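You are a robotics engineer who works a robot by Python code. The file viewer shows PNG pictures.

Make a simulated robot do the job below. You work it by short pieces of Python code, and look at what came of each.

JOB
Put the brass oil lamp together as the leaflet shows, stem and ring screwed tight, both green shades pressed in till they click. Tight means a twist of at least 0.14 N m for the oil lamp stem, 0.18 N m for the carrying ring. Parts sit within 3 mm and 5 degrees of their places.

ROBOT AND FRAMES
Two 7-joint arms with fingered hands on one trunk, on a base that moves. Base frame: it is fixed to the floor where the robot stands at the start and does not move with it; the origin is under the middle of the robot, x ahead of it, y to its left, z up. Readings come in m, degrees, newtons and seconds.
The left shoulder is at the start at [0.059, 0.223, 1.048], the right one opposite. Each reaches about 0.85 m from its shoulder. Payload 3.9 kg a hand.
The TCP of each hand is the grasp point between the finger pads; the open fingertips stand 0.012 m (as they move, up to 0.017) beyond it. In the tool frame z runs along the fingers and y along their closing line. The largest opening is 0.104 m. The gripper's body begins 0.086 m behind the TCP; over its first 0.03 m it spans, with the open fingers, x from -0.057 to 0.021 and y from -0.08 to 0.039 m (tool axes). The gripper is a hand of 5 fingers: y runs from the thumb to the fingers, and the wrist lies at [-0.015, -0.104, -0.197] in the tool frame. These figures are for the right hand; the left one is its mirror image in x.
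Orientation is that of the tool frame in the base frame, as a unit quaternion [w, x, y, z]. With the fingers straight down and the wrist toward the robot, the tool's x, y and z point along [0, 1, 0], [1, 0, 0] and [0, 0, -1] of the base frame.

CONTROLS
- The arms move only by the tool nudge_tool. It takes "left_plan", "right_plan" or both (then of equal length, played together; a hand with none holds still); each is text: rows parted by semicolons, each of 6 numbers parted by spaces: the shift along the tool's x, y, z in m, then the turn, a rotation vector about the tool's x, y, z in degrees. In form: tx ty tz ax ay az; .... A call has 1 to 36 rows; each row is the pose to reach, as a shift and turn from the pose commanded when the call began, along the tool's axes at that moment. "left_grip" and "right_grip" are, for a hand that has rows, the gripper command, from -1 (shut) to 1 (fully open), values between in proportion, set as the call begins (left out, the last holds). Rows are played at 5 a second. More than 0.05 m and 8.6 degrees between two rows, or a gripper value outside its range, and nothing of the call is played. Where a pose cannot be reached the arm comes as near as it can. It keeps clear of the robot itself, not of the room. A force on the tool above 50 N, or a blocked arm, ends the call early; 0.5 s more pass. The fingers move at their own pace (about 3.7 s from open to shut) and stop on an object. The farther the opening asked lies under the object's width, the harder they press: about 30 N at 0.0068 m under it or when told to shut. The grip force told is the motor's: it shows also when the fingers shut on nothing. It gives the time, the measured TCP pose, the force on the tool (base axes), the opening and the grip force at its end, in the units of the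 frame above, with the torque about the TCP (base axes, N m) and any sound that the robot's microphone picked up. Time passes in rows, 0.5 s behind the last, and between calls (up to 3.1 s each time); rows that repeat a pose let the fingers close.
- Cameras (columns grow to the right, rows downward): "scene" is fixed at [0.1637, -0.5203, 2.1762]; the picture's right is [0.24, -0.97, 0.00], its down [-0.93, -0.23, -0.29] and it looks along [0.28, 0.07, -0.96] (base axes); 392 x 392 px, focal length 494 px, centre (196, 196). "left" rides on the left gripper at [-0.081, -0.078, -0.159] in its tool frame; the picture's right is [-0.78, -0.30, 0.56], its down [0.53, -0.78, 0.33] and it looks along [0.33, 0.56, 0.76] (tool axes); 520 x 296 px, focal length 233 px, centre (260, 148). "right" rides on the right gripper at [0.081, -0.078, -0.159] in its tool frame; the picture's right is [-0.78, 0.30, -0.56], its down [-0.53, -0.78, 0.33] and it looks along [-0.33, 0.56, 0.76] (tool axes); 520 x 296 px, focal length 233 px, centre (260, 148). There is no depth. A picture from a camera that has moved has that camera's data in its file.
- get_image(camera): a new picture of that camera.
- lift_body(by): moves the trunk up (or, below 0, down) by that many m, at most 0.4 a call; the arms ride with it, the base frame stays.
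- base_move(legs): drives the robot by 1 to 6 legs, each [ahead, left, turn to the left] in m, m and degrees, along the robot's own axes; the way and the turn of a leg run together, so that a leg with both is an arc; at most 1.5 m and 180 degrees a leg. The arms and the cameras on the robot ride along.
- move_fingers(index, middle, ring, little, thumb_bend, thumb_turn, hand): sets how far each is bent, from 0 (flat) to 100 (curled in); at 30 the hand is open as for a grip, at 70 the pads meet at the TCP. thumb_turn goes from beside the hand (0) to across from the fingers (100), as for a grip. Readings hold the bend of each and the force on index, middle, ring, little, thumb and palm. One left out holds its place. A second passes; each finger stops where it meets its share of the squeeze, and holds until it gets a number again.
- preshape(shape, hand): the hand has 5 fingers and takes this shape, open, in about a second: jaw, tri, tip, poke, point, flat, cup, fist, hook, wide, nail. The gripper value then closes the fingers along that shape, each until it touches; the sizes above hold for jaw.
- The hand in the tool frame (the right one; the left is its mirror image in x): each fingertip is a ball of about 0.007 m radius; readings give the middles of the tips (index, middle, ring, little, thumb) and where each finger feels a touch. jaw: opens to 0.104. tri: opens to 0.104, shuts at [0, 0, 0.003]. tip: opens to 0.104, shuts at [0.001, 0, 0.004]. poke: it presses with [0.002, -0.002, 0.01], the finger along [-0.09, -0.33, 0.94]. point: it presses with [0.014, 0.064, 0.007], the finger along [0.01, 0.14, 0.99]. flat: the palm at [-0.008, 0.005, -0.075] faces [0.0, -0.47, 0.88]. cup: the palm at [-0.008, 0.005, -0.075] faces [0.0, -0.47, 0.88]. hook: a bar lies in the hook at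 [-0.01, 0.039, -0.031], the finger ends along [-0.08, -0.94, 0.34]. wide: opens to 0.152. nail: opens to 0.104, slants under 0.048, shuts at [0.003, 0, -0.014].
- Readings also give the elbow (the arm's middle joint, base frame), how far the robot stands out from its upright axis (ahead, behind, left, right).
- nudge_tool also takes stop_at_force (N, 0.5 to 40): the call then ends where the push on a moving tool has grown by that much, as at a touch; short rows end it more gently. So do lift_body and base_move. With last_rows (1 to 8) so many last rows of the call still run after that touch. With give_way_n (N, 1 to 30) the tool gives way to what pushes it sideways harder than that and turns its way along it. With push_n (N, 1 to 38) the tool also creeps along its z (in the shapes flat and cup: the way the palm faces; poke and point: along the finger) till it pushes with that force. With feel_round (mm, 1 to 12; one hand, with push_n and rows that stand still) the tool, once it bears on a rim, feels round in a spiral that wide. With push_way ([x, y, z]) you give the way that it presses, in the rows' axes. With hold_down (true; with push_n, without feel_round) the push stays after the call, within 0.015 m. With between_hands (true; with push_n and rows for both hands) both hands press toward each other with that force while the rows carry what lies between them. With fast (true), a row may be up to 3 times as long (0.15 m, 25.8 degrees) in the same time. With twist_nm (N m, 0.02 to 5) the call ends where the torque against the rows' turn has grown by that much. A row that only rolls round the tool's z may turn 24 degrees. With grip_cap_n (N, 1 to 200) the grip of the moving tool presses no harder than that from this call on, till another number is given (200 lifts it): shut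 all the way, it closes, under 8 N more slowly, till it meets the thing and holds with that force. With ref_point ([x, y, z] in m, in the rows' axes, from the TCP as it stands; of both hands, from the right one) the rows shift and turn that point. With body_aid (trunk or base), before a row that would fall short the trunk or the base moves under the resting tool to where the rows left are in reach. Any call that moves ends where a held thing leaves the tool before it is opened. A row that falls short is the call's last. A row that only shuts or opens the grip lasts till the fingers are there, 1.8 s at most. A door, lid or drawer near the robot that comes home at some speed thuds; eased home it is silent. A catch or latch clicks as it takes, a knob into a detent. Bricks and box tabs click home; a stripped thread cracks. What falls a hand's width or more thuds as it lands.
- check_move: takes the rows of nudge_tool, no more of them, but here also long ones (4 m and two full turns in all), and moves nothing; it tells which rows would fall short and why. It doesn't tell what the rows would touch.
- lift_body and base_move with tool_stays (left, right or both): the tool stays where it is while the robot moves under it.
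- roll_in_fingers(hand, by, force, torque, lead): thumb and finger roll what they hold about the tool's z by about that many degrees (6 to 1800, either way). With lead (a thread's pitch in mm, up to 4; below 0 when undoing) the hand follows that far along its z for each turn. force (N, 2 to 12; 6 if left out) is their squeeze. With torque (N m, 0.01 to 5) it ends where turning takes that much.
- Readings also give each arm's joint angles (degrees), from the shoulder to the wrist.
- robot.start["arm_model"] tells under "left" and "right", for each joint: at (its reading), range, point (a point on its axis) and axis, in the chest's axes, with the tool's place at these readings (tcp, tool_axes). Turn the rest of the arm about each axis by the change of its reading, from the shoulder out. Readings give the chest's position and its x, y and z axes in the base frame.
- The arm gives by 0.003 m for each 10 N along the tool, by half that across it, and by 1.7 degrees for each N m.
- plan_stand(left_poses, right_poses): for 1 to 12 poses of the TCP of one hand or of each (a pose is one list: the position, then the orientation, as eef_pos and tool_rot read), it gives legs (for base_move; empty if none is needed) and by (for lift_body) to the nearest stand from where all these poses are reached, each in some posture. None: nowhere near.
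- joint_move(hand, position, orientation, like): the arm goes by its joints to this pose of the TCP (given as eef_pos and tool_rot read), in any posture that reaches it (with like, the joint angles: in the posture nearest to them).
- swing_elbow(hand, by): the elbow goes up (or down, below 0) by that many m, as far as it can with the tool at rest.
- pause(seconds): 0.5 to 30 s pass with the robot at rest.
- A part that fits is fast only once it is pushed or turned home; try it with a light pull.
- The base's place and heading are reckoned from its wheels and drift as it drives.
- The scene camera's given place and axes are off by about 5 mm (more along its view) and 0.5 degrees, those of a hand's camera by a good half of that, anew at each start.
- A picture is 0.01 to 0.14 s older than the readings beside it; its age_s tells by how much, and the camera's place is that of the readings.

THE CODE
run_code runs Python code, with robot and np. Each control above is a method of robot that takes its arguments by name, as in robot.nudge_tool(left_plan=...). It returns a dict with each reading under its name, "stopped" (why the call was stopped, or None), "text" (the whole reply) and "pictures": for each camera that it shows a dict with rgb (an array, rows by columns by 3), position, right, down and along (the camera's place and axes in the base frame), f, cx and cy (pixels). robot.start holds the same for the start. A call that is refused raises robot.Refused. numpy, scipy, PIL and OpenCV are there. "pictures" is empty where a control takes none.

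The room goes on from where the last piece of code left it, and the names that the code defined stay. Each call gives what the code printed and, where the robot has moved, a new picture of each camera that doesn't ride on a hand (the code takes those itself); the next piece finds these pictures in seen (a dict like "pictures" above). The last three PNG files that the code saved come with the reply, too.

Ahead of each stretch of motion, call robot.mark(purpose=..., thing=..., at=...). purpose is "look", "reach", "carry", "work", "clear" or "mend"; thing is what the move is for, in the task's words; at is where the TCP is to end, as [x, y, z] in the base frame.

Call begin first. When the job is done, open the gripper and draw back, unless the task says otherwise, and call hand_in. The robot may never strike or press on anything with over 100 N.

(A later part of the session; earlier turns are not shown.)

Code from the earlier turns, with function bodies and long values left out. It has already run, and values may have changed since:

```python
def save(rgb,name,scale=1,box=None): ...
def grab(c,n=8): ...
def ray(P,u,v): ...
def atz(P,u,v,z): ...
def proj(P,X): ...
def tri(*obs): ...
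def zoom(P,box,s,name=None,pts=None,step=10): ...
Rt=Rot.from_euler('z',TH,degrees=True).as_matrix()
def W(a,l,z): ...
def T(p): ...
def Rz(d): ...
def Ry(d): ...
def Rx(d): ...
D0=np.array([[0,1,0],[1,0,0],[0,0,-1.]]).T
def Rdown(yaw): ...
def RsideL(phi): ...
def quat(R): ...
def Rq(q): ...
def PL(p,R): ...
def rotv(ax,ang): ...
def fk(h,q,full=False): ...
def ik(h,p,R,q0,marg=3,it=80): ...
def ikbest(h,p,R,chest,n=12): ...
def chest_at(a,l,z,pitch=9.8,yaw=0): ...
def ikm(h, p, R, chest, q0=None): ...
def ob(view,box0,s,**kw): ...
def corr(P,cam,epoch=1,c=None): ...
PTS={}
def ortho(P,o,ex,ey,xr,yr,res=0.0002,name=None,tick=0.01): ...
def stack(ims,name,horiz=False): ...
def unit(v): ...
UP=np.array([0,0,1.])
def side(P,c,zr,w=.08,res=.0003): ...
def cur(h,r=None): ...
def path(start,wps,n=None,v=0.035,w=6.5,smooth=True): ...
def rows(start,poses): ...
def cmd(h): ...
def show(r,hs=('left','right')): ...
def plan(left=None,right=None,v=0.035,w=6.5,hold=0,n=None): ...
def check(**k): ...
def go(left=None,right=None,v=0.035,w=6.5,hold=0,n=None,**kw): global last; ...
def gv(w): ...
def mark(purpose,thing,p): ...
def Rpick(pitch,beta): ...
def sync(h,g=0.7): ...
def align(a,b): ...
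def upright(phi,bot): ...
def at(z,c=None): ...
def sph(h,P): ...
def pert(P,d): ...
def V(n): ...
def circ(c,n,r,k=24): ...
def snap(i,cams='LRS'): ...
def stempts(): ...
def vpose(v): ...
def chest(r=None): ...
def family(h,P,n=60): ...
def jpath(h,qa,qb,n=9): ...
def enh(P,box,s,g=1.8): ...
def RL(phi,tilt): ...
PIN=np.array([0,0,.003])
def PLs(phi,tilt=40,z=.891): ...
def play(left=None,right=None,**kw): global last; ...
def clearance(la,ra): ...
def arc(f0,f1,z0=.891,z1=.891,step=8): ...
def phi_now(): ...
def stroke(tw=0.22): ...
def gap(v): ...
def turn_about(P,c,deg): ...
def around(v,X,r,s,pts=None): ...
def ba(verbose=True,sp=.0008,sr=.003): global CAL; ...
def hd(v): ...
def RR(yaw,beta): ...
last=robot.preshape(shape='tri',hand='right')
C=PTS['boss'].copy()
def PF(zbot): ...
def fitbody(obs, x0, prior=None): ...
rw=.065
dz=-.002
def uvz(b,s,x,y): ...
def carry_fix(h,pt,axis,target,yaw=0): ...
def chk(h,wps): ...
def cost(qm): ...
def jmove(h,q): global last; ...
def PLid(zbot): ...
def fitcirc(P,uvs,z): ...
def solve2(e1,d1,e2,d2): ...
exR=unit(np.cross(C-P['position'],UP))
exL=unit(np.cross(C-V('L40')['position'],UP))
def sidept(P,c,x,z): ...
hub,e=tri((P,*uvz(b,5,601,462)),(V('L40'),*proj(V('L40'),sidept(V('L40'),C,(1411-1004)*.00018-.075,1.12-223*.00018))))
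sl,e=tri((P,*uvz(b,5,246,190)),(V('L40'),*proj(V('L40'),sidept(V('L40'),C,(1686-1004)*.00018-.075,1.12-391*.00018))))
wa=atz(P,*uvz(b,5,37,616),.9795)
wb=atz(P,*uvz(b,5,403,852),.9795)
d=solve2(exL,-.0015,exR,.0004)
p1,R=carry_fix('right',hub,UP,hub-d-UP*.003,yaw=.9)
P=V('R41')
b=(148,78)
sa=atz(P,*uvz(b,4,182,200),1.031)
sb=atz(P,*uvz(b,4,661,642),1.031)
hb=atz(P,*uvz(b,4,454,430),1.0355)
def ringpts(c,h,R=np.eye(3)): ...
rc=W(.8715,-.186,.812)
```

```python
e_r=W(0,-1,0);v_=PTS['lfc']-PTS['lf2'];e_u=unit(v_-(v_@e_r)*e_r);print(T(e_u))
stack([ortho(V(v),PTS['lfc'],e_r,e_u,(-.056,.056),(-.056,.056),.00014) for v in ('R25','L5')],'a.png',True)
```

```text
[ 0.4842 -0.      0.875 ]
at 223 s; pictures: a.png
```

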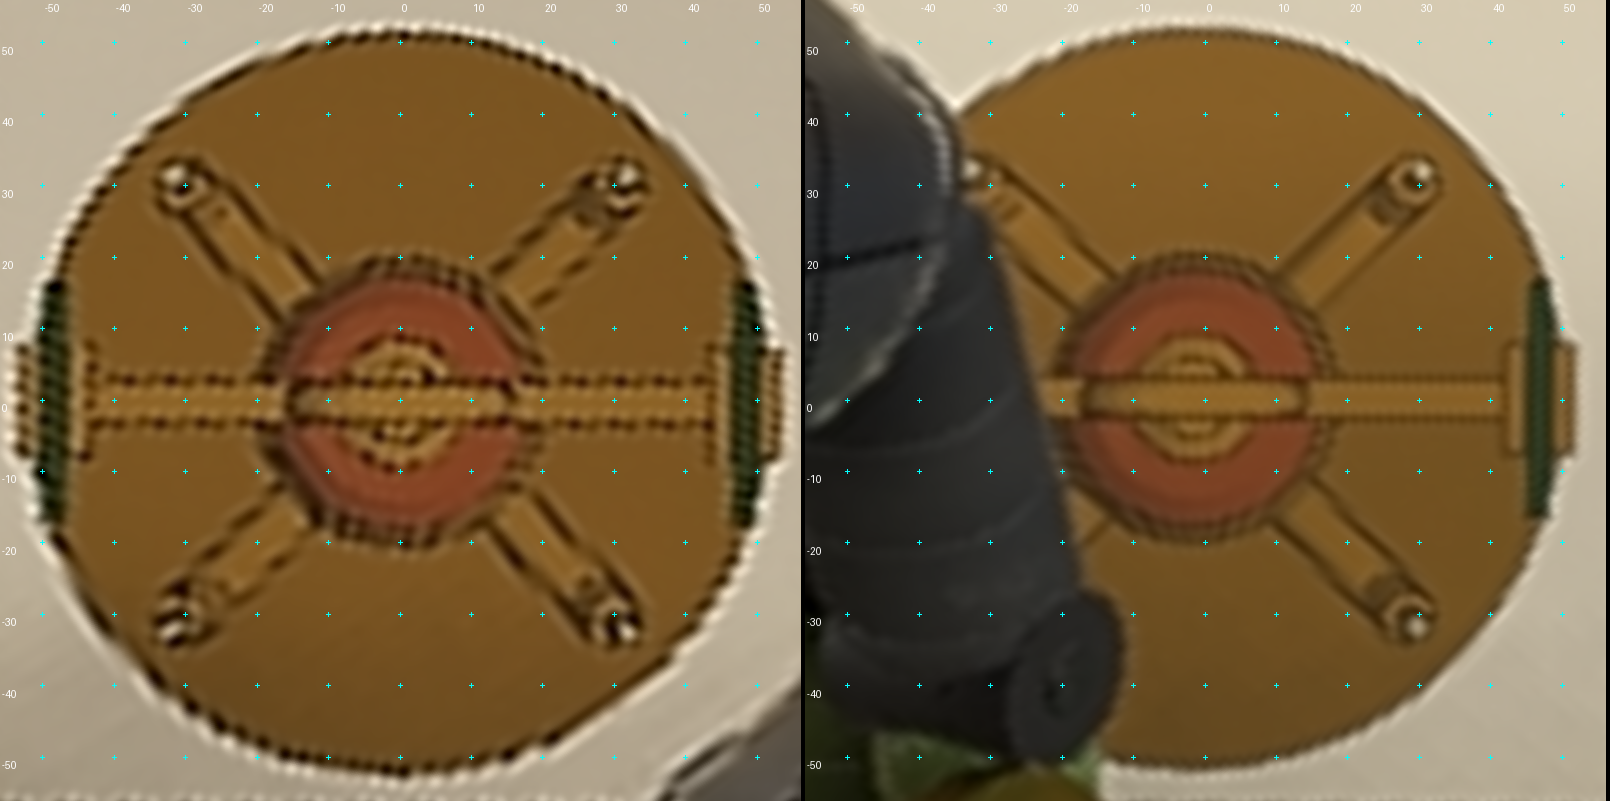

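```python
P=cmd('right');P=(P[0]+UP*.002+W(.0003,0,0),P[1])
mark('work','crossbar',P[0])
play(right=[P]+[turn_about(P,P[0],d) for d in (1.5,3.1)])
snap(42,'R')
zoom(V('R42'),(148,98,338,288),6,'a.png')
```

```text
t 224.3 stopped: None chest [ 0.1755 -0.3972  1.209 ]
   right_touch : [[0.0069, 0.011, 0.0029], [-0.0077, 0.0113, 0.0025], None, None, [-0.0005, -0.0128, 0.0017]]
   right joints allow a turn about the tool's z of : [90.0, -30.0]
right [ 0.8042 -0.3248  1.0297] F [0.  0.2 0.8] M [-0.02  0.02 -0.01] w 0.0201 gf 13.6 [6.8, 5.3, 0.1, 0.0, 12.2, 0.0] q [75.2, -1.1, -49.8, 55.3, 58.0, -74.4, -9.6]
    off cmd mm [-0.3 -0.5  0.6] deg [ 0.1  0.2 -0.1]
at 224 s; pictures: scene, a.png
```

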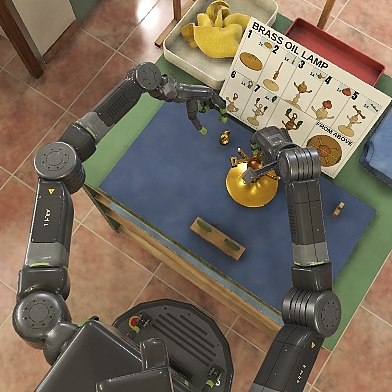

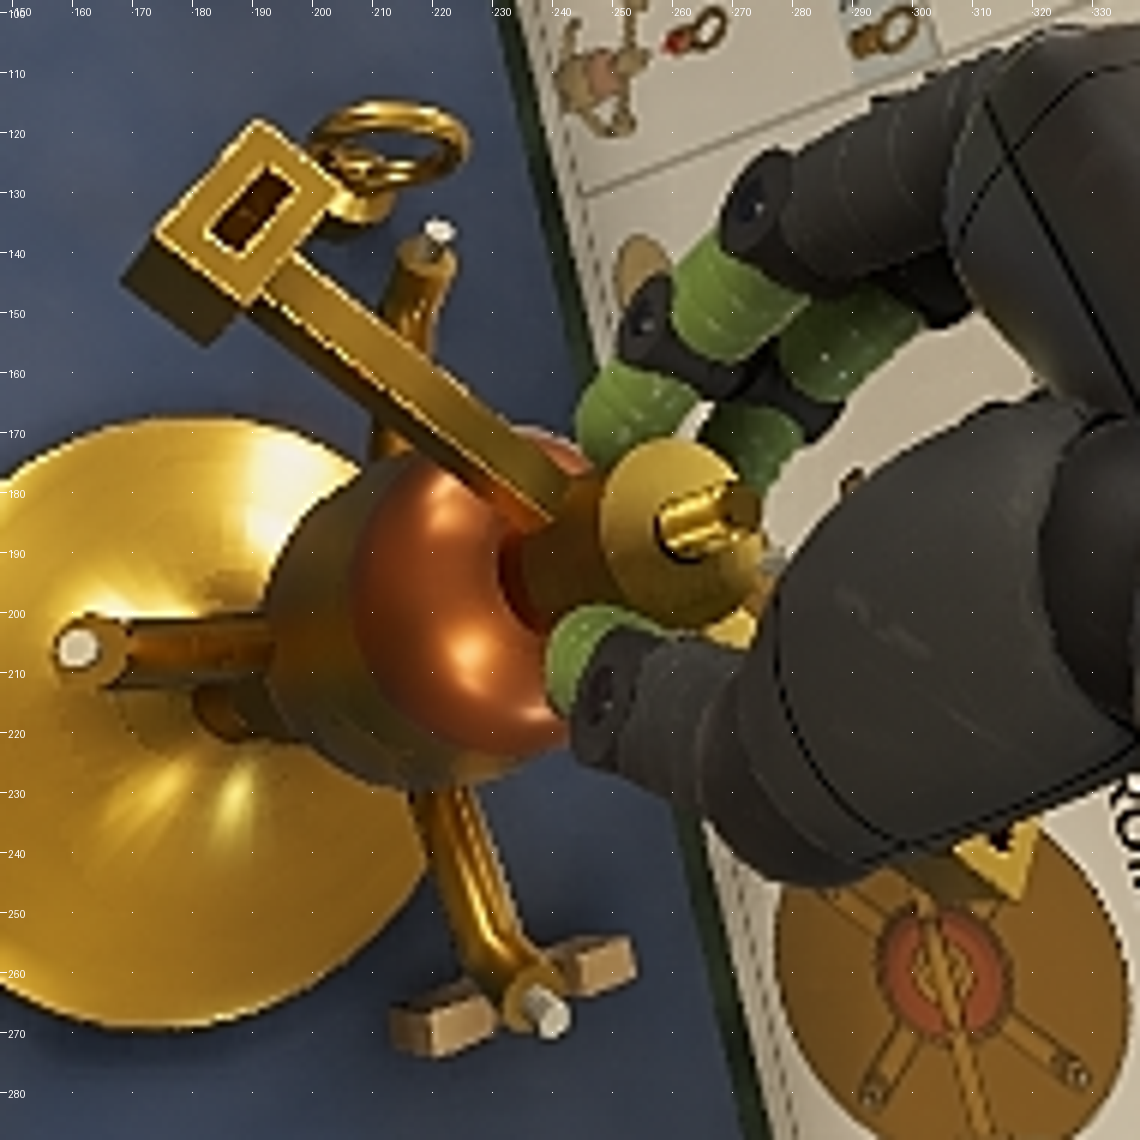

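```python
P=V('R42');b=(148,98)
sa=atz(P,*uvz(b,6,252,211),1.031);hb=atz(P,*uvz(b,6,682,532),1.0355);print(hd(sa-hb),np.linalg.norm(sa-hb))
ca=atz(P,*uvz(b,6,260,118),1.031);cb=atz(P,*uvz(b,6,1022,901),1.031);print(hd(ca-cb),np.linalg.norm(ca-cb), np.linalg.norm(ca-atz(P,*uvz(b,6,153,234),1.031)))
fp,fR=fitbody([(P,(rw,0,dz),uvz(b,6,440,229)),(P,(0,rw,dz),uvz(b,6,77,649)),(P,(-rw,0,dz),uvz(b,6,553,1020))],(at(.9815),86),prior=.003)
```

```text
135.24942053591408 0.07054914338548515
127.30140648175951 0.1569944249722452 0.02218983511587276
fit [ 0.8045 -0.325   0.9827] heading 86.24 tilt [-0.   -0.04] res px 0.16
at 224 s; pictures: none, as the robot has not moved
```

```python
P=cmd('right')
play(right=[turn_about(P,P[0],d) for d in (-2,-3.8)],quiet=True)
play(right=[cmd('right')],right_grip=gv(.042))
snap(43,'R')
zoom(V('R43'),(148,98,338,288),6,'a.png')
```

```text
t 226.4 stopped: None chest [ 0.1756 -0.3972  1.209 ]
   left_mean force : [0.11, -0.29, 0.28]
   right_mean force : [0.17, 0.51, 0.48]
   right joints allow a turn about the tool's z of : [90.0, -30.0]
right [ 0.8049 -0.3241  1.028 ] F [ 0.1 -0.5 -0.2] M [-0.01 -0.   -0.04] w 0.0421 gf 0.0 [0.0, 0.0, 0.0, 0.0, 0.1, 0.0] q [74.8, -0.8, -50.4, 57.0, 55.7, -74.5, -5.0]
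    off cmd mm [ 0.4  0.2 -1.1] deg [-0.   0.2  0.2]
at 226 s; pictures: scene, a.png
```

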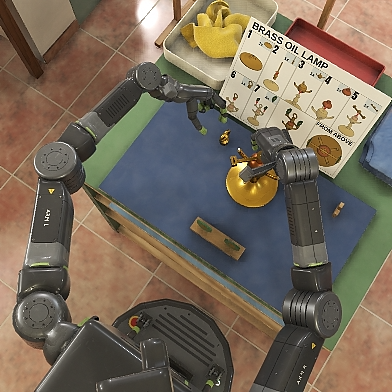

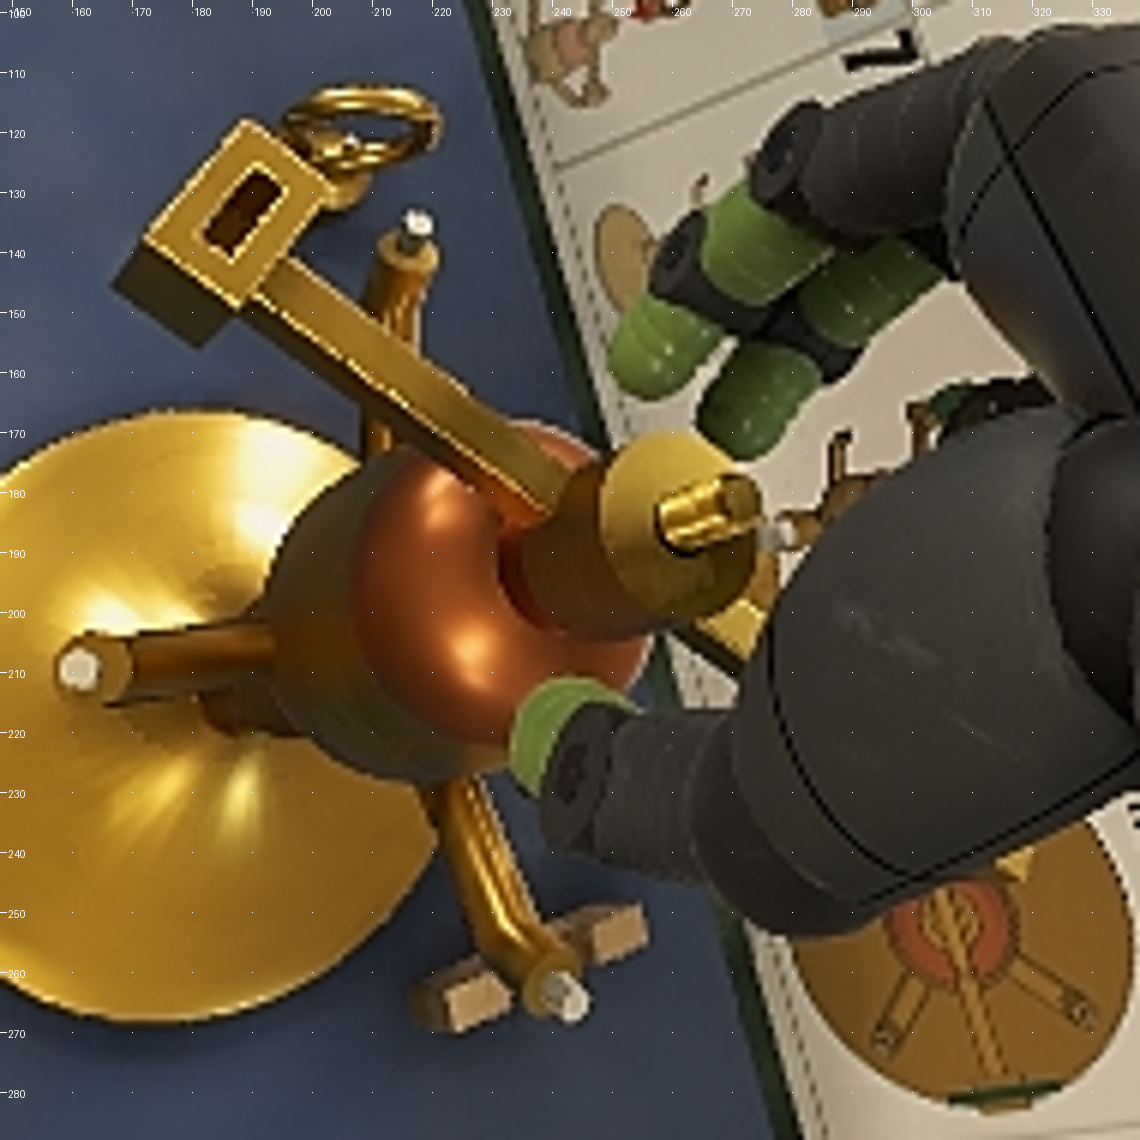

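```python
P=V('R43');b=(148,98)
sa=atz(P,*uvz(b,6,245,213),1.031);hb=atz(P,*uvz(b,6,682,524),1.0355);print(hd(sa-hb),np.linalg.norm(sa-hb),T(hb))
ca=atz(P,*uvz(b,6,247,119),1.031);cb=atz(P,*uvz(b,6,1025,881),1.031);print(hd(ca-cb)+8.1)
fp,fR=fitbody([(P,(rw,0,dz),uvz(b,6,420,221)),(P,(0,rw,dz),uvz(b,6,78,669)),(P,(-rw,0,dz),uvz(b,6,572,1003)),(P,(0,-rw,dz),uvz(b,6,780,530))],(at(.9815),86),prior=.003)
rc=W(.8672,-.1842,.812)
TL=76
def PR(phi,z,c=None):
    R=RL(phi,TL);return at(z,c)-R@PIN,R
Gr=PR(-100,.823,rc)
print(chk('left',[PR(-100,.91,rc),Gr,PR(-100,1.0,rc),PR(-110,1.07)]+[PR(f,1.05) for f in (-150,-160,-165,-170,-100,-30,0,5,10,15)]))
```

```text
133.32524528941696 0.07019619941362984 [ 0.8065 -0.3238  1.0355]
133.57465574541803
fit [ 0.8057 -0.3228  0.9814] heading 86.41 tilt [ 0.06 -0.09] res px 0.65
left hand would fall short: row 10, 11, 12, 13, 14 (row 10: the arm would meet the other arm; short by 0.0 m and 13.0 degrees; the last pose is in reach with the trunk moved by -0.1 m; with body_aid the robot looks for a place from which the rows are in reach)
at 226 s; pictures: scene
```

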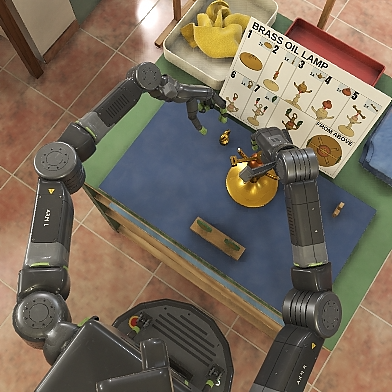

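```python
p,R=cmd('right');RW2=(W(.775,-.52,1.04),Rt@Rz(52)@Ry(-18)@Rx(10)@D0)
Gr=PR(-118,.823,rc)
ra=path((p,R),[(p+UP*.05,R),(W(.795,-.42,1.08),Rt@Rz(52)@Ry(-8)@Rx(5)@D0),RW2],v=.03)
la=path(cmd('left'),[PR(-118,.935,rc),PR(-118,.89,rc)],len(ra))
print(chk('left',la+[Gr]),clearance(la,ra))
mark('reach','carrying ring',Gr[0])
play(left=la,right=ra,left_grip=gv(.062));sync('left',.5);sync('right',.5);snap(44)
def ringpts(c,h,R=np.eye(3)):
    e=Rt@Rz(h)@np.array([1,0,0.])
    pts=circ(np.zeros(3),UP,.013,16)+circ(UP*.016,UP,.013,16)+[UP*.042+.0185*(np.cos(t)*e+np.sin(t)*UP) for t in np.linspace(0,6.28,24)]
    return [c+R@x for x in pts]
stack([zoom(V('L44'),(0,0,520,296),2,step=20),zoom(V('R44'),(0,0,520,296),2,pts=[at(1.05),at(1.12)],step=20)],'a.png')
stack([around('L44',rc+UP*.03,45,8,ringpts(rc,-10)),around('R44',rc+UP*.03,30,12,ringpts(rc,-10))],'b.png',True)
```

```text
every row is in reach [0.088 0.105 0.123 0.144 0.167 0.187 0.2   0.216 0.237 0.252]
t 229.5 stopped: None chest [ 0.1756 -0.3978  1.2106]
   left joints allow a turn about the tool's z of : [10.0, -90.0]
   right joints allow a turn about the tool's z of : [190.0, -70.0]
left [ 0.8678 -0.1847  0.8927] F [0.  0.4 0.5] M [0.03 0.01 0.  ] w 0.0598 gf 0.1 [0.0, 0.0, 0.1, 0.0, 0.1, 0.0] q [78.7, 27.1, -89.1, 36.7, 116.7, -49.1, -27.0]
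    off cmd mm [ 0.3 -1.1 -0.2] deg [ 0.   0.4 -0.4]
right [ 0.7749 -0.5195  1.0402] F [-0.3 -0.6  0.9] M [-0.02  0.02 -0.01] w 0.0424 gf 0.0 [0.0, 0.0, 0.1, 0.0, 0.0, 0.0] q [55.9, 28.0, -29.2, 81.0, 79.0, -73.4, -22.4]
    off cmd mm [-0.1  0.5  0.2] deg [ 0.   0.2 -0.1]
L44 (231, 164); R44 (158, 73);
at 229 s; pictures: scene, a.png, b.png
```

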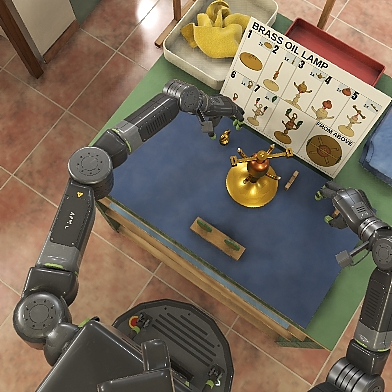

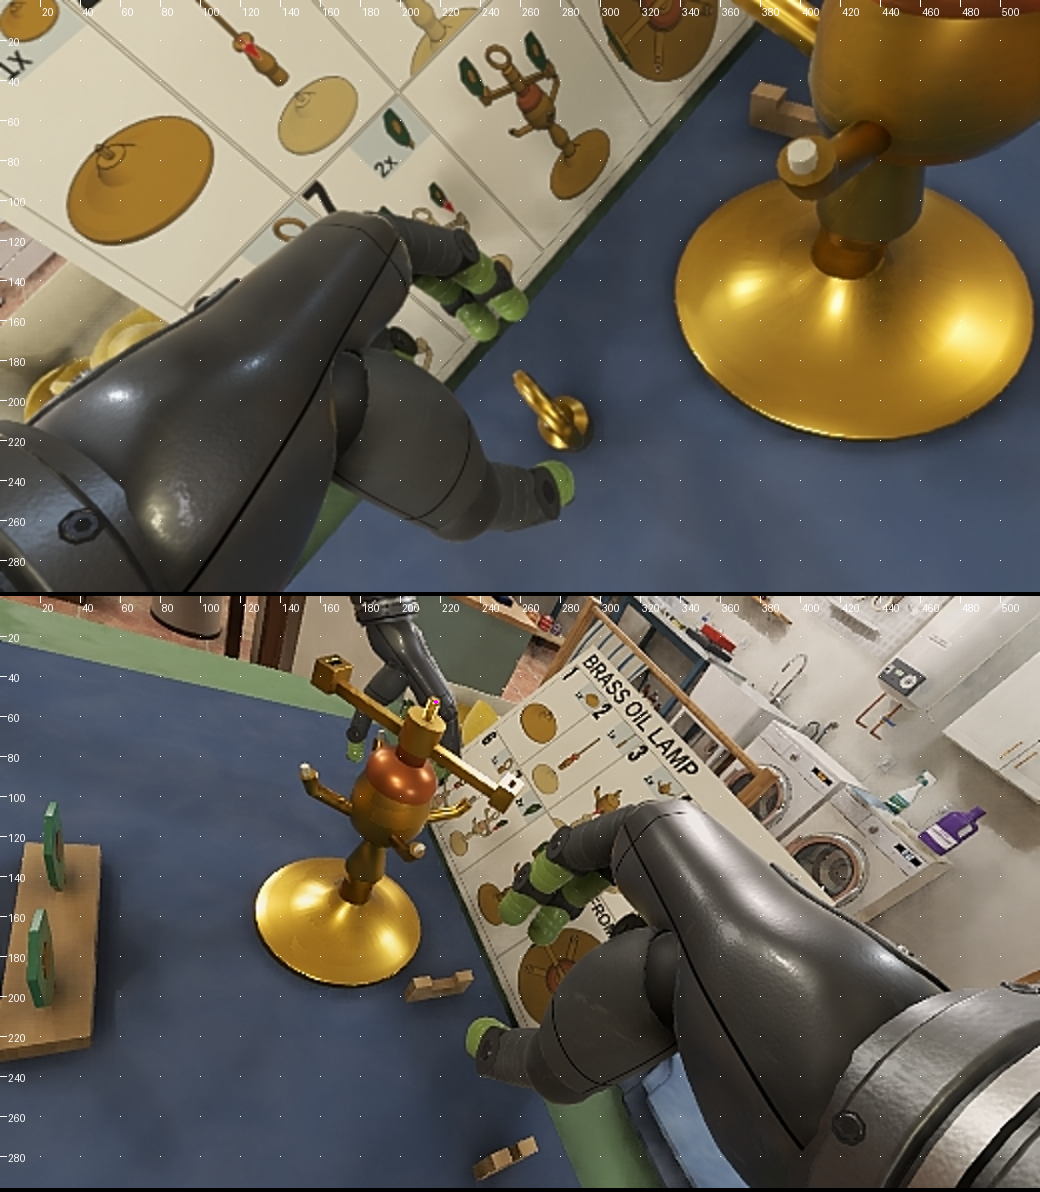

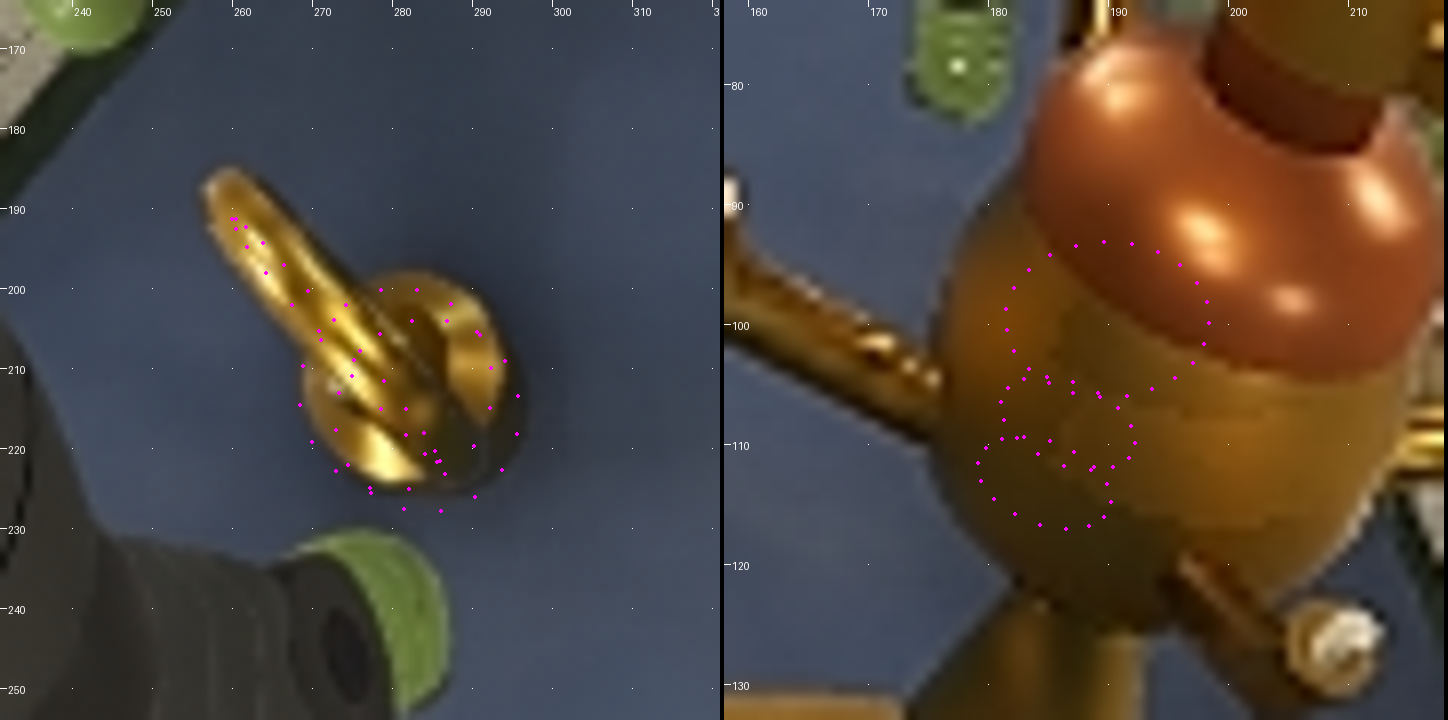

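```python
x=atz(V('L44'),231+405/8,164+377/8,.828);print(T(x),T(rc))
rc=at(.812,rc+.7*(x-rc));Gr=PR(-118,.8235,rc)
mark('reach','carrying ring',Gr[0])
go(left=[Gr],v=.018,left_grip=gv(.055));sync('left',.4);snap(45,'L')
around('L45',rc+UP*.03,55,8,ringpts(rc,-10)).save('b.png')
```

```text
[ 0.8669 -0.1861  0.828 ] [ 0.8672 -0.1842  0.812 ]
t 231.3 stopped: None chest [ 0.1754 -0.3982  1.2106]
   left_touch : [None, [0.0132, 0.034, 0.0118], None, None, None]
   left joints allow a turn about the tool's z of : [0.0, -80.0]
left [ 0.8668 -0.1839  0.826 ] F [-0.2  0.2  0.9] M [-0.04 -0.05 -0.03] w 0.055 gf 0.0 [0.0, 1.5, 0.0, 0.1, 0.1, 0.0] q [71.6, 19.6, -83.2, 21.8, 118.4, -48.2, -38.9]
    off cmd mm [-0.5  1.  -0.4] deg [0.1 0.1 0.1]
L45 (199, 130);
at 231 s; pictures: scene, b.png
```

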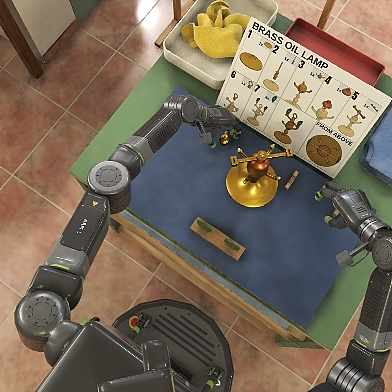

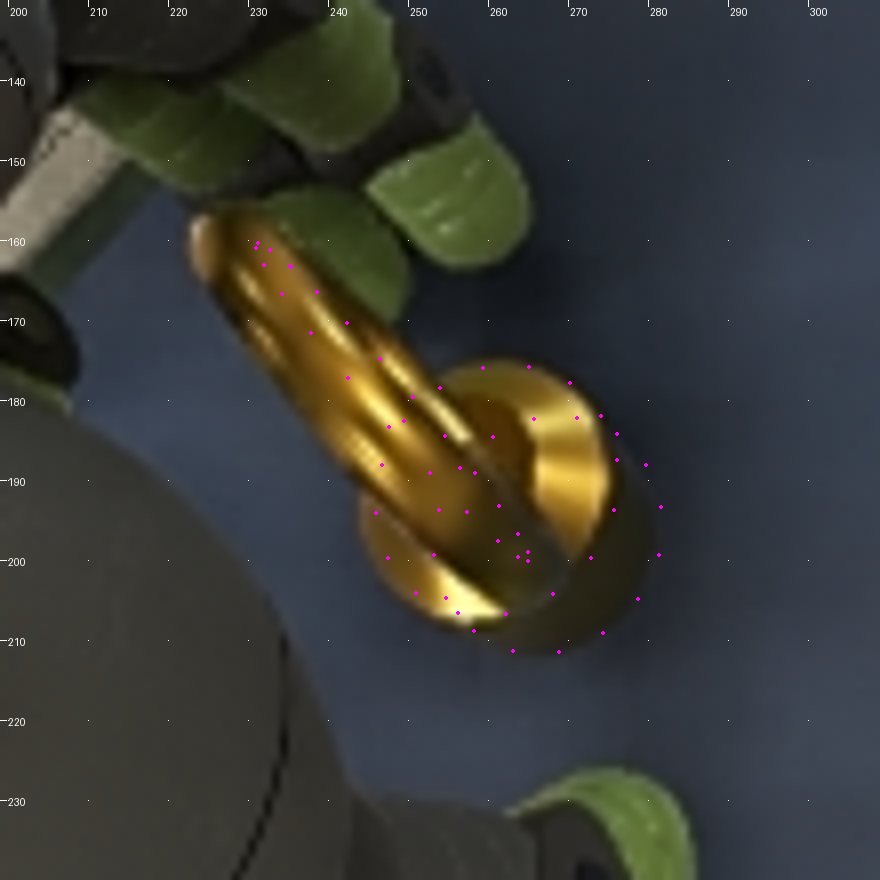

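```python
P=cmd('left');P=(P[0]+UP*.0015,P[1])
play(left=[P]*7,left_grip=-1,grip_cap_n=12);snap(46,'L');print(last['left_fingertips'])
around('L46',rc+UP*.03,55,8,ringpts(rc,-10)).save('b.png')
```

```text
t 233.2 stopped: None chest [ 0.1755 -0.3979  1.2106]
   left_mean force : [0.08, -0.06, 0.07]
   left_touch : [[-0.0069, 0.0116, 0.0041], [0.0067, 0.0112, 0.0049], None, None, [-0.0003, -0.0134, 0.003]]
   right_mean force : [-0.12, 0.0, 0.17]
   left joints allow a turn about the tool's z of : [0.0, -80.0]
left [ 0.8663 -0.1841  0.8265] F [0.2 0.6 0.8] M [-0.03  0.02  0.01] w 0.0192 gf 7.0 [3.2, 1.9, 0.0, 0.0, 5.7, 0.0] q [71.7, 20.0, -83.4, 22.6, 118.1, -48.0, -38.2]
    off cmd mm [-0.8  0.4 -1.2] deg [0.1 0.  0. ]
[[-0.0087, 0.017, 0.004], [0.0085, 0.0161, 0.0041], [0.0249, -0.007, -0.0561], [0.0361, -0.0081, -0.0631], [-0.0014, -0.0191, 0.0037]]
L46 (196, 131);
at 233 s; pictures: scene, b.png
```

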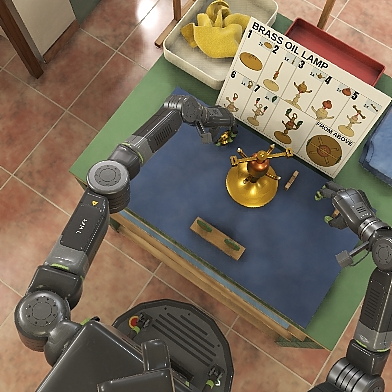

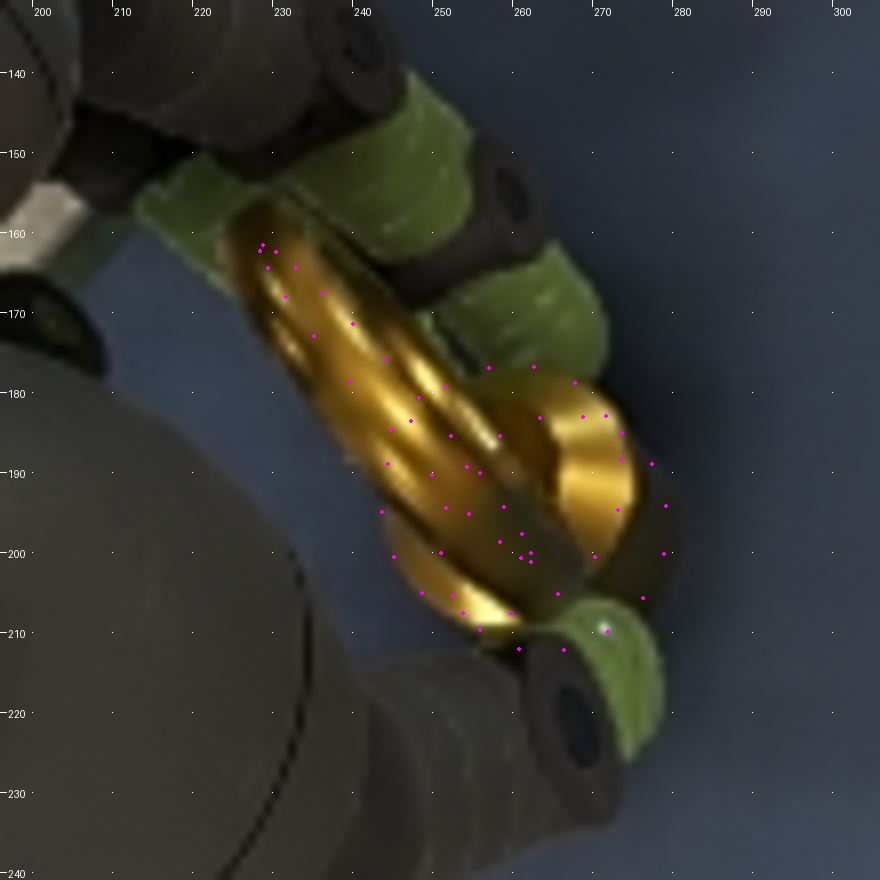

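```python
Er=PR(-110,1.0685)
mark('carry','carrying ring',Er[0])
go(left=[PR(-118,.86,rc),PR(-116,1.02,W(.85,-.2,0)),PR(-112,1.085,W(.825,-.265,0)),PR(-110,1.082),Er]);sync('left',.4);snap(47)
stack([around('L47',at(1.06),70,6),side(V('L47'),C,(1.0,1.13),.03,.00015),side(V('R47'),C,(1.0,1.13),.04,.00015)],'a.png',True)
```

```text
t 236.2 stopped: None chest [ 0.1756 -0.3981  1.2101]
   left_touch : [[-0.0062, 0.0111, 0.0028], [0.0076, 0.0093, 0.0034], None, None, [-0.0002, -0.0121, 0.0034]]
   left joints allow a turn about the tool's z of : [70.0, -110.0]
left [ 0.8039 -0.3235  1.0713] F [-0.2  0.9 -1.5] M [0.01 0.   0.  ] w 0.0187 gf 11.3 [5.9, 5.2, 0.0, 0.1, 11.1, 0.0] q [106.3, 30.5, -105.5, 78.0, 97.6, -46.6, 33.0]
    off cmd mm [-1.9  0.4 -0.1] deg [ 0.1 -0.  -0.2]
L47 (193, 126);
at 236 s; pictures: scene, a.png
```

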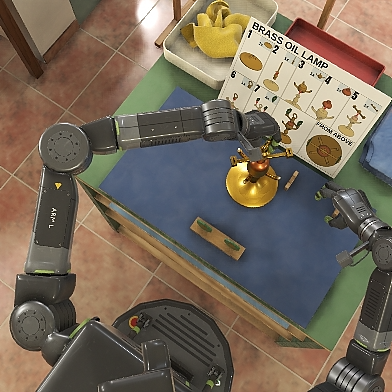

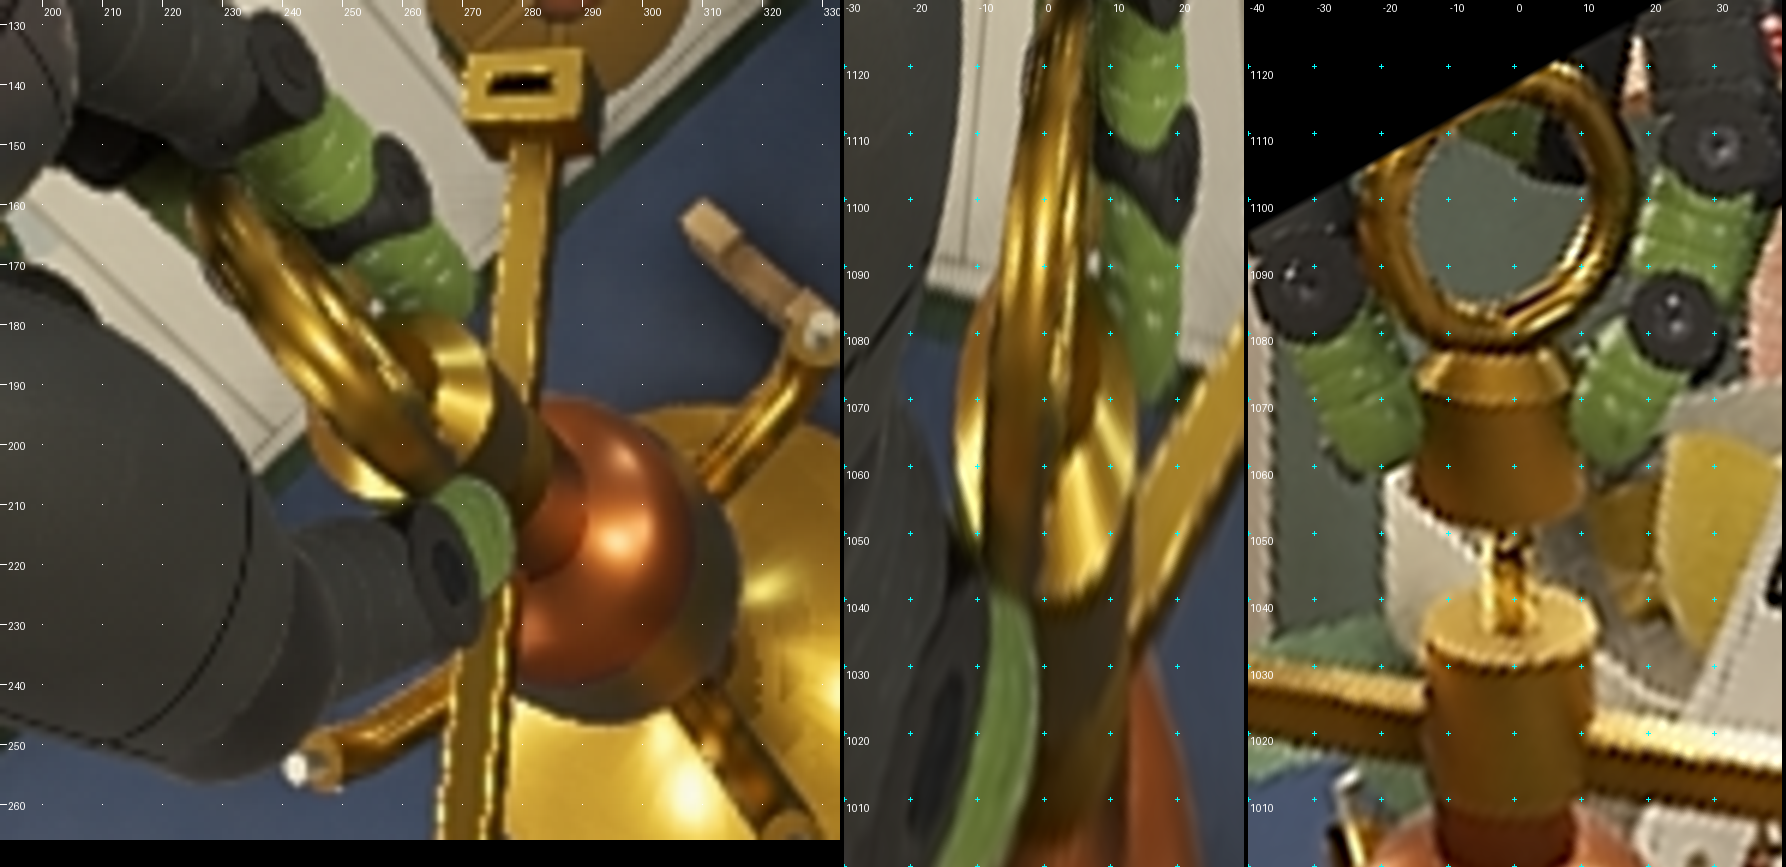

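```python
exR=unit(np.cross(C-V('R47')['position'],UP));exL=unit(np.cross(C-V('L47')['position'],UP))
d=solve2(exL,.0002,exR,-.0016);print(T(d))
p,R=cmd('left');p1=p-d-UP*.003
mark('carry','carrying ring',p1-UP*.012)
play(left=[(p1,R)]*2+[(p1-UP*x,R) for x in np.arange(.002,.0171,.0015)],stop_at_force=4.5)
snap(48)
stack([side(V('L48'),C,(1.0,1.13),.03,.00015),side(V('R48'),C,(1.0,1.13),.04,.00015)],'a.png',True)
```

```text
[-0.0022 -0.0006  0.    ]
t 239.5 stopped: stopped in row 13 (left hand): the force on the tool changed by as much as was asked; the commanded pose now lies on the row's line, as far along as the tool got chest [ 0.1753 -0.398   1.2101]
   left_touch : [[-0.0066, 0.0113, 0.0033], [0.0056, 0.0095, 0.0047], None, None, [0.0006, -0.0136, 0.0034]]
   left joints allow a turn about the tool's z of : [70.0, -110.0]
   stopped in row 13 (left hand) : the force on the tool changed by as much as was asked; the commanded pose now lies on the row's line, as far along as the tool got
left [ 0.8061 -0.3232  1.0544] F [-0.6  0.3  0.8] M [0.   0.02 0.  ] w 0.0184 gf 12.1 [6.9, 5.8, 0.1, 0.0, 12.0, 0.0] q [105.3, 30.2, -107.2, 77.5, 97.7, -44.3, 32.6]
    off cmd mm [-1.1  0.   3. ] deg [-0.   0.1 -0.2]
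at 240 s; pictures: scene, a.png
```

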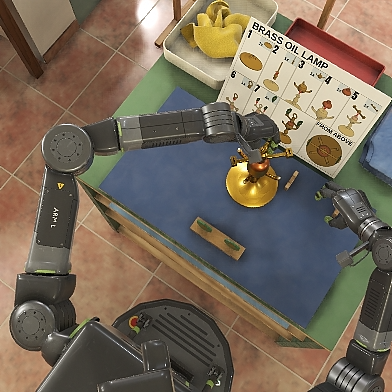

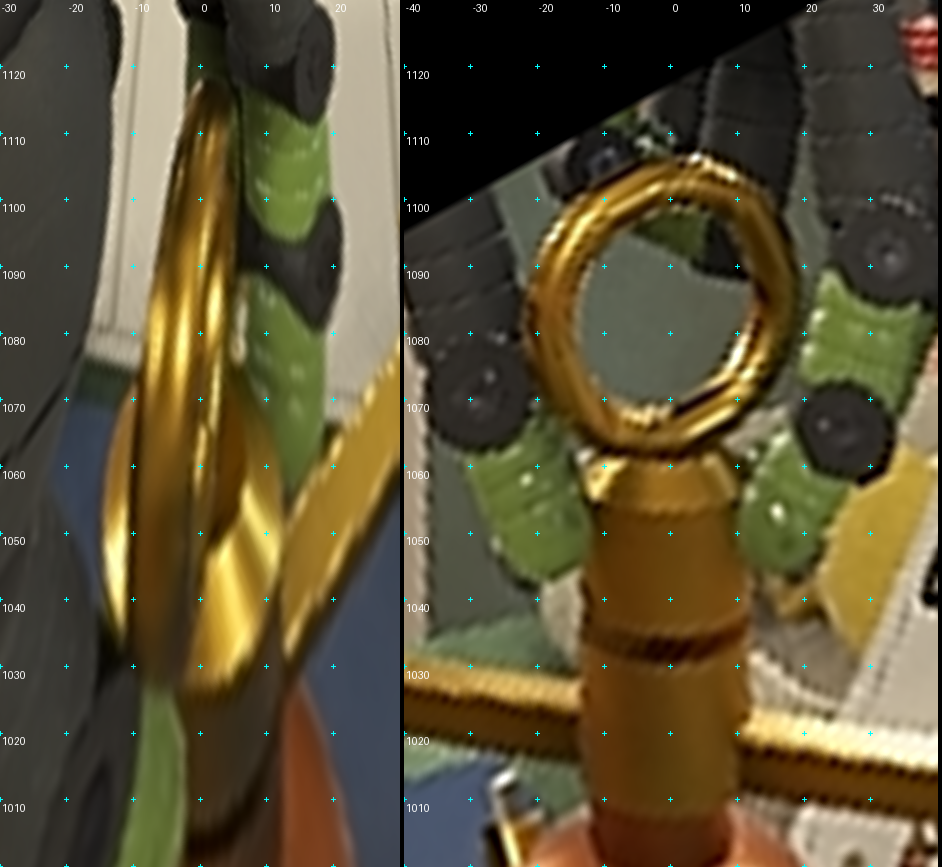

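```python
p,R=cmd('left');pin=p+R@PIN;print(T(pin))
C2=at(0,.5*(pin+C));ZR=pin[2]
def rarc(f0,f1,z0,z1,step=8.3):
    n=int(np.ceil(abs(f1-f0)/step));return [PR(f0+(f1-f0)*i/n,z0+(z1-z0)*i/n,C2) for i in range(1,n+1)]
print(chk('left',[PR(f,ZR,C2) for f in (-165,-100,-30,0,5,10)]))
print(clearance([PR(f,ZR,C2) for f in (-165,-100,-30,0,10)],[cmd('right')]))
mark('work','carrying ring',at(ZR-.001))
play(left=rarc(-110,-165,ZR-.0003,ZR-.0006),twist_nm=.24);ZR-=.0005;TURN=55
snap(49,'R');side(V('R49'),C,(1.0,1.13),.09,.00015).save('a.png')
```

```text
[ 0.8059 -0.3239  1.0515]
every row is in reach
[0.056 0.116 0.077 0.059 0.053]
t 241.5 stopped: None chest [ 0.1754 -0.3982  1.2101]
   left_touch : [[-0.0069, 0.0107, 0.0023], [0.0063, 0.0101, 0.0056], None, None, [-0.001, -0.0142, 0.003]]
   left joints allow a turn about the tool's z of : [0.0, -140.0]
left [ 0.8064 -0.3248  1.0541] F [-1.9  0.2  0.3] M [-0.05 -0.02  0.05] w 0.0188 gf 11.7 [6.5, 5.7, 0.0, 0.0, 12.0, 0.0] q [93.0, 9.2, -83.5, 24.4, 122.7, -85.3, -54.5]
    off cmd mm [-0.  -0.7  0.3] deg [-0.   0.2  0.4]
at 242 s; pictures: scene, a.png
```

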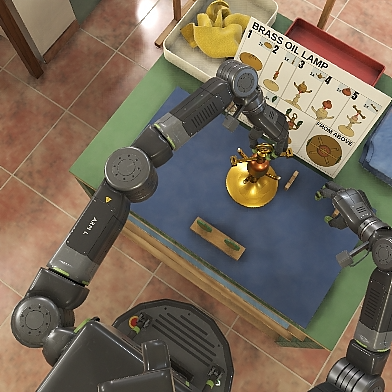

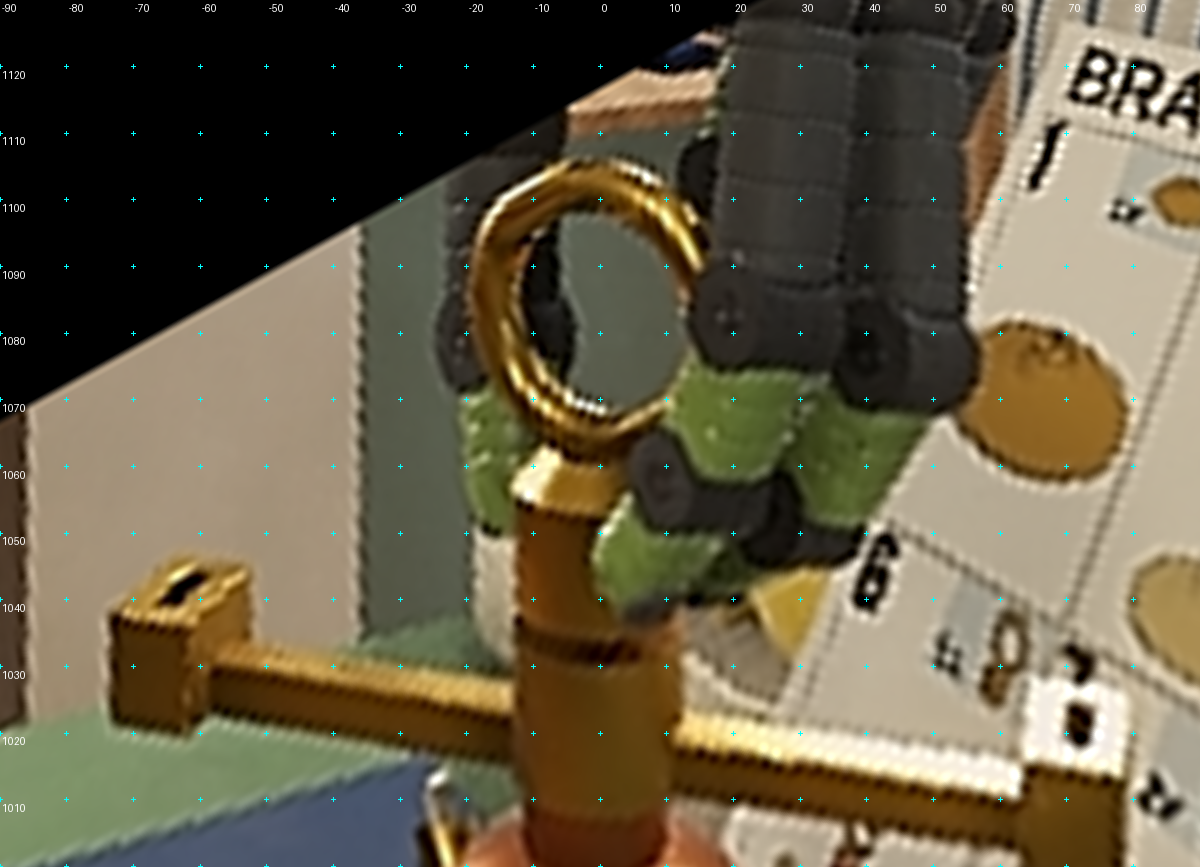

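```python
def rstroke(tw=.24,cap=14,fast=False):
    global ZR,TURN
    f=phi_now()
    play(left=[cmd('left')]*3+rarc(f,5,ZR,ZR,step=16),left_grip=gv(.037),fast=True,quiet=True)
    if last['stopped']: return True
    sync('left',.3)
    play(left=[PR(5,ZR,C2)]*2,left_grip=-1,grip_cap_n=cap,quiet=True)
    a=rarc(5,-165,ZR,ZR-.0007,step=14.2 if fast else 8.3)
    play(left=a,twist_nm=tw,fast=fast);ZR-=.0006;TURN+=5-phi_now();print('turned',round(TURN))
    return bool(last['stopped'])
ims=[]
for k in range(2):
    st=rstroke(fast=True);snap(50+k,'R');ims.append(side(V('R%d'%(50+k)),C,(1.0,1.115),.09,.0002))
    if st: break
stack(ims,'a.png')
```

```text
t 250.8 stopped: None chest [ 0.1736 -0.3996  1.2085]
   left_touch : [[-0.0072, 0.0113, 0.0043], [0.0078, 0.0113, 0.004], None, None, [-0.0007, -0.0133, 0.0032]]
   left joints allow a turn about the tool's z of : [0.0, -140.0]
left [ 0.8076 -0.3246  1.052 ] F [-7.5 -0.4 -0.6] M [0.01 0.06 0.03] w 0.0169 gf 14.2 [6.9, 6.3, 0.1, 0.0, 13.1, 0.0] q [92.1, 9.3, -80.0, 24.5, 119.3, -85.8, -54.6]
    off cmd mm [ 1.2 -0.5 -1.2] deg [-0.1 -0.4  0.3]
turned 224
t 260.6 stopped: None chest [ 0.1752 -0.4001  1.2081]
   left_touch : [[-0.0073, 0.0101, 0.0028], [0.0069, 0.012, 0.0038], None, None, [-0.0009, -0.0128, 0.0034]]
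   left joints allow a turn about the tool's z of : [0.0, -140.0]
left [ 0.805  -0.3234  1.0533] F [-6.   0.1  0.3] M [0.01 0.04 0.04] w 0.0178 gf 14.4 [6.8, 5.4, 0.0, 0.0, 13.2, 0.0] q [91.3, 9.0, -75.9, 24.4, 115.7, -87.1, -54.4]
    off cmd mm [-1.4  0.7  0.7] deg [-0.3  0.2 -0.2]
turned 393
at 261 s; pictures: scene, a.png
```

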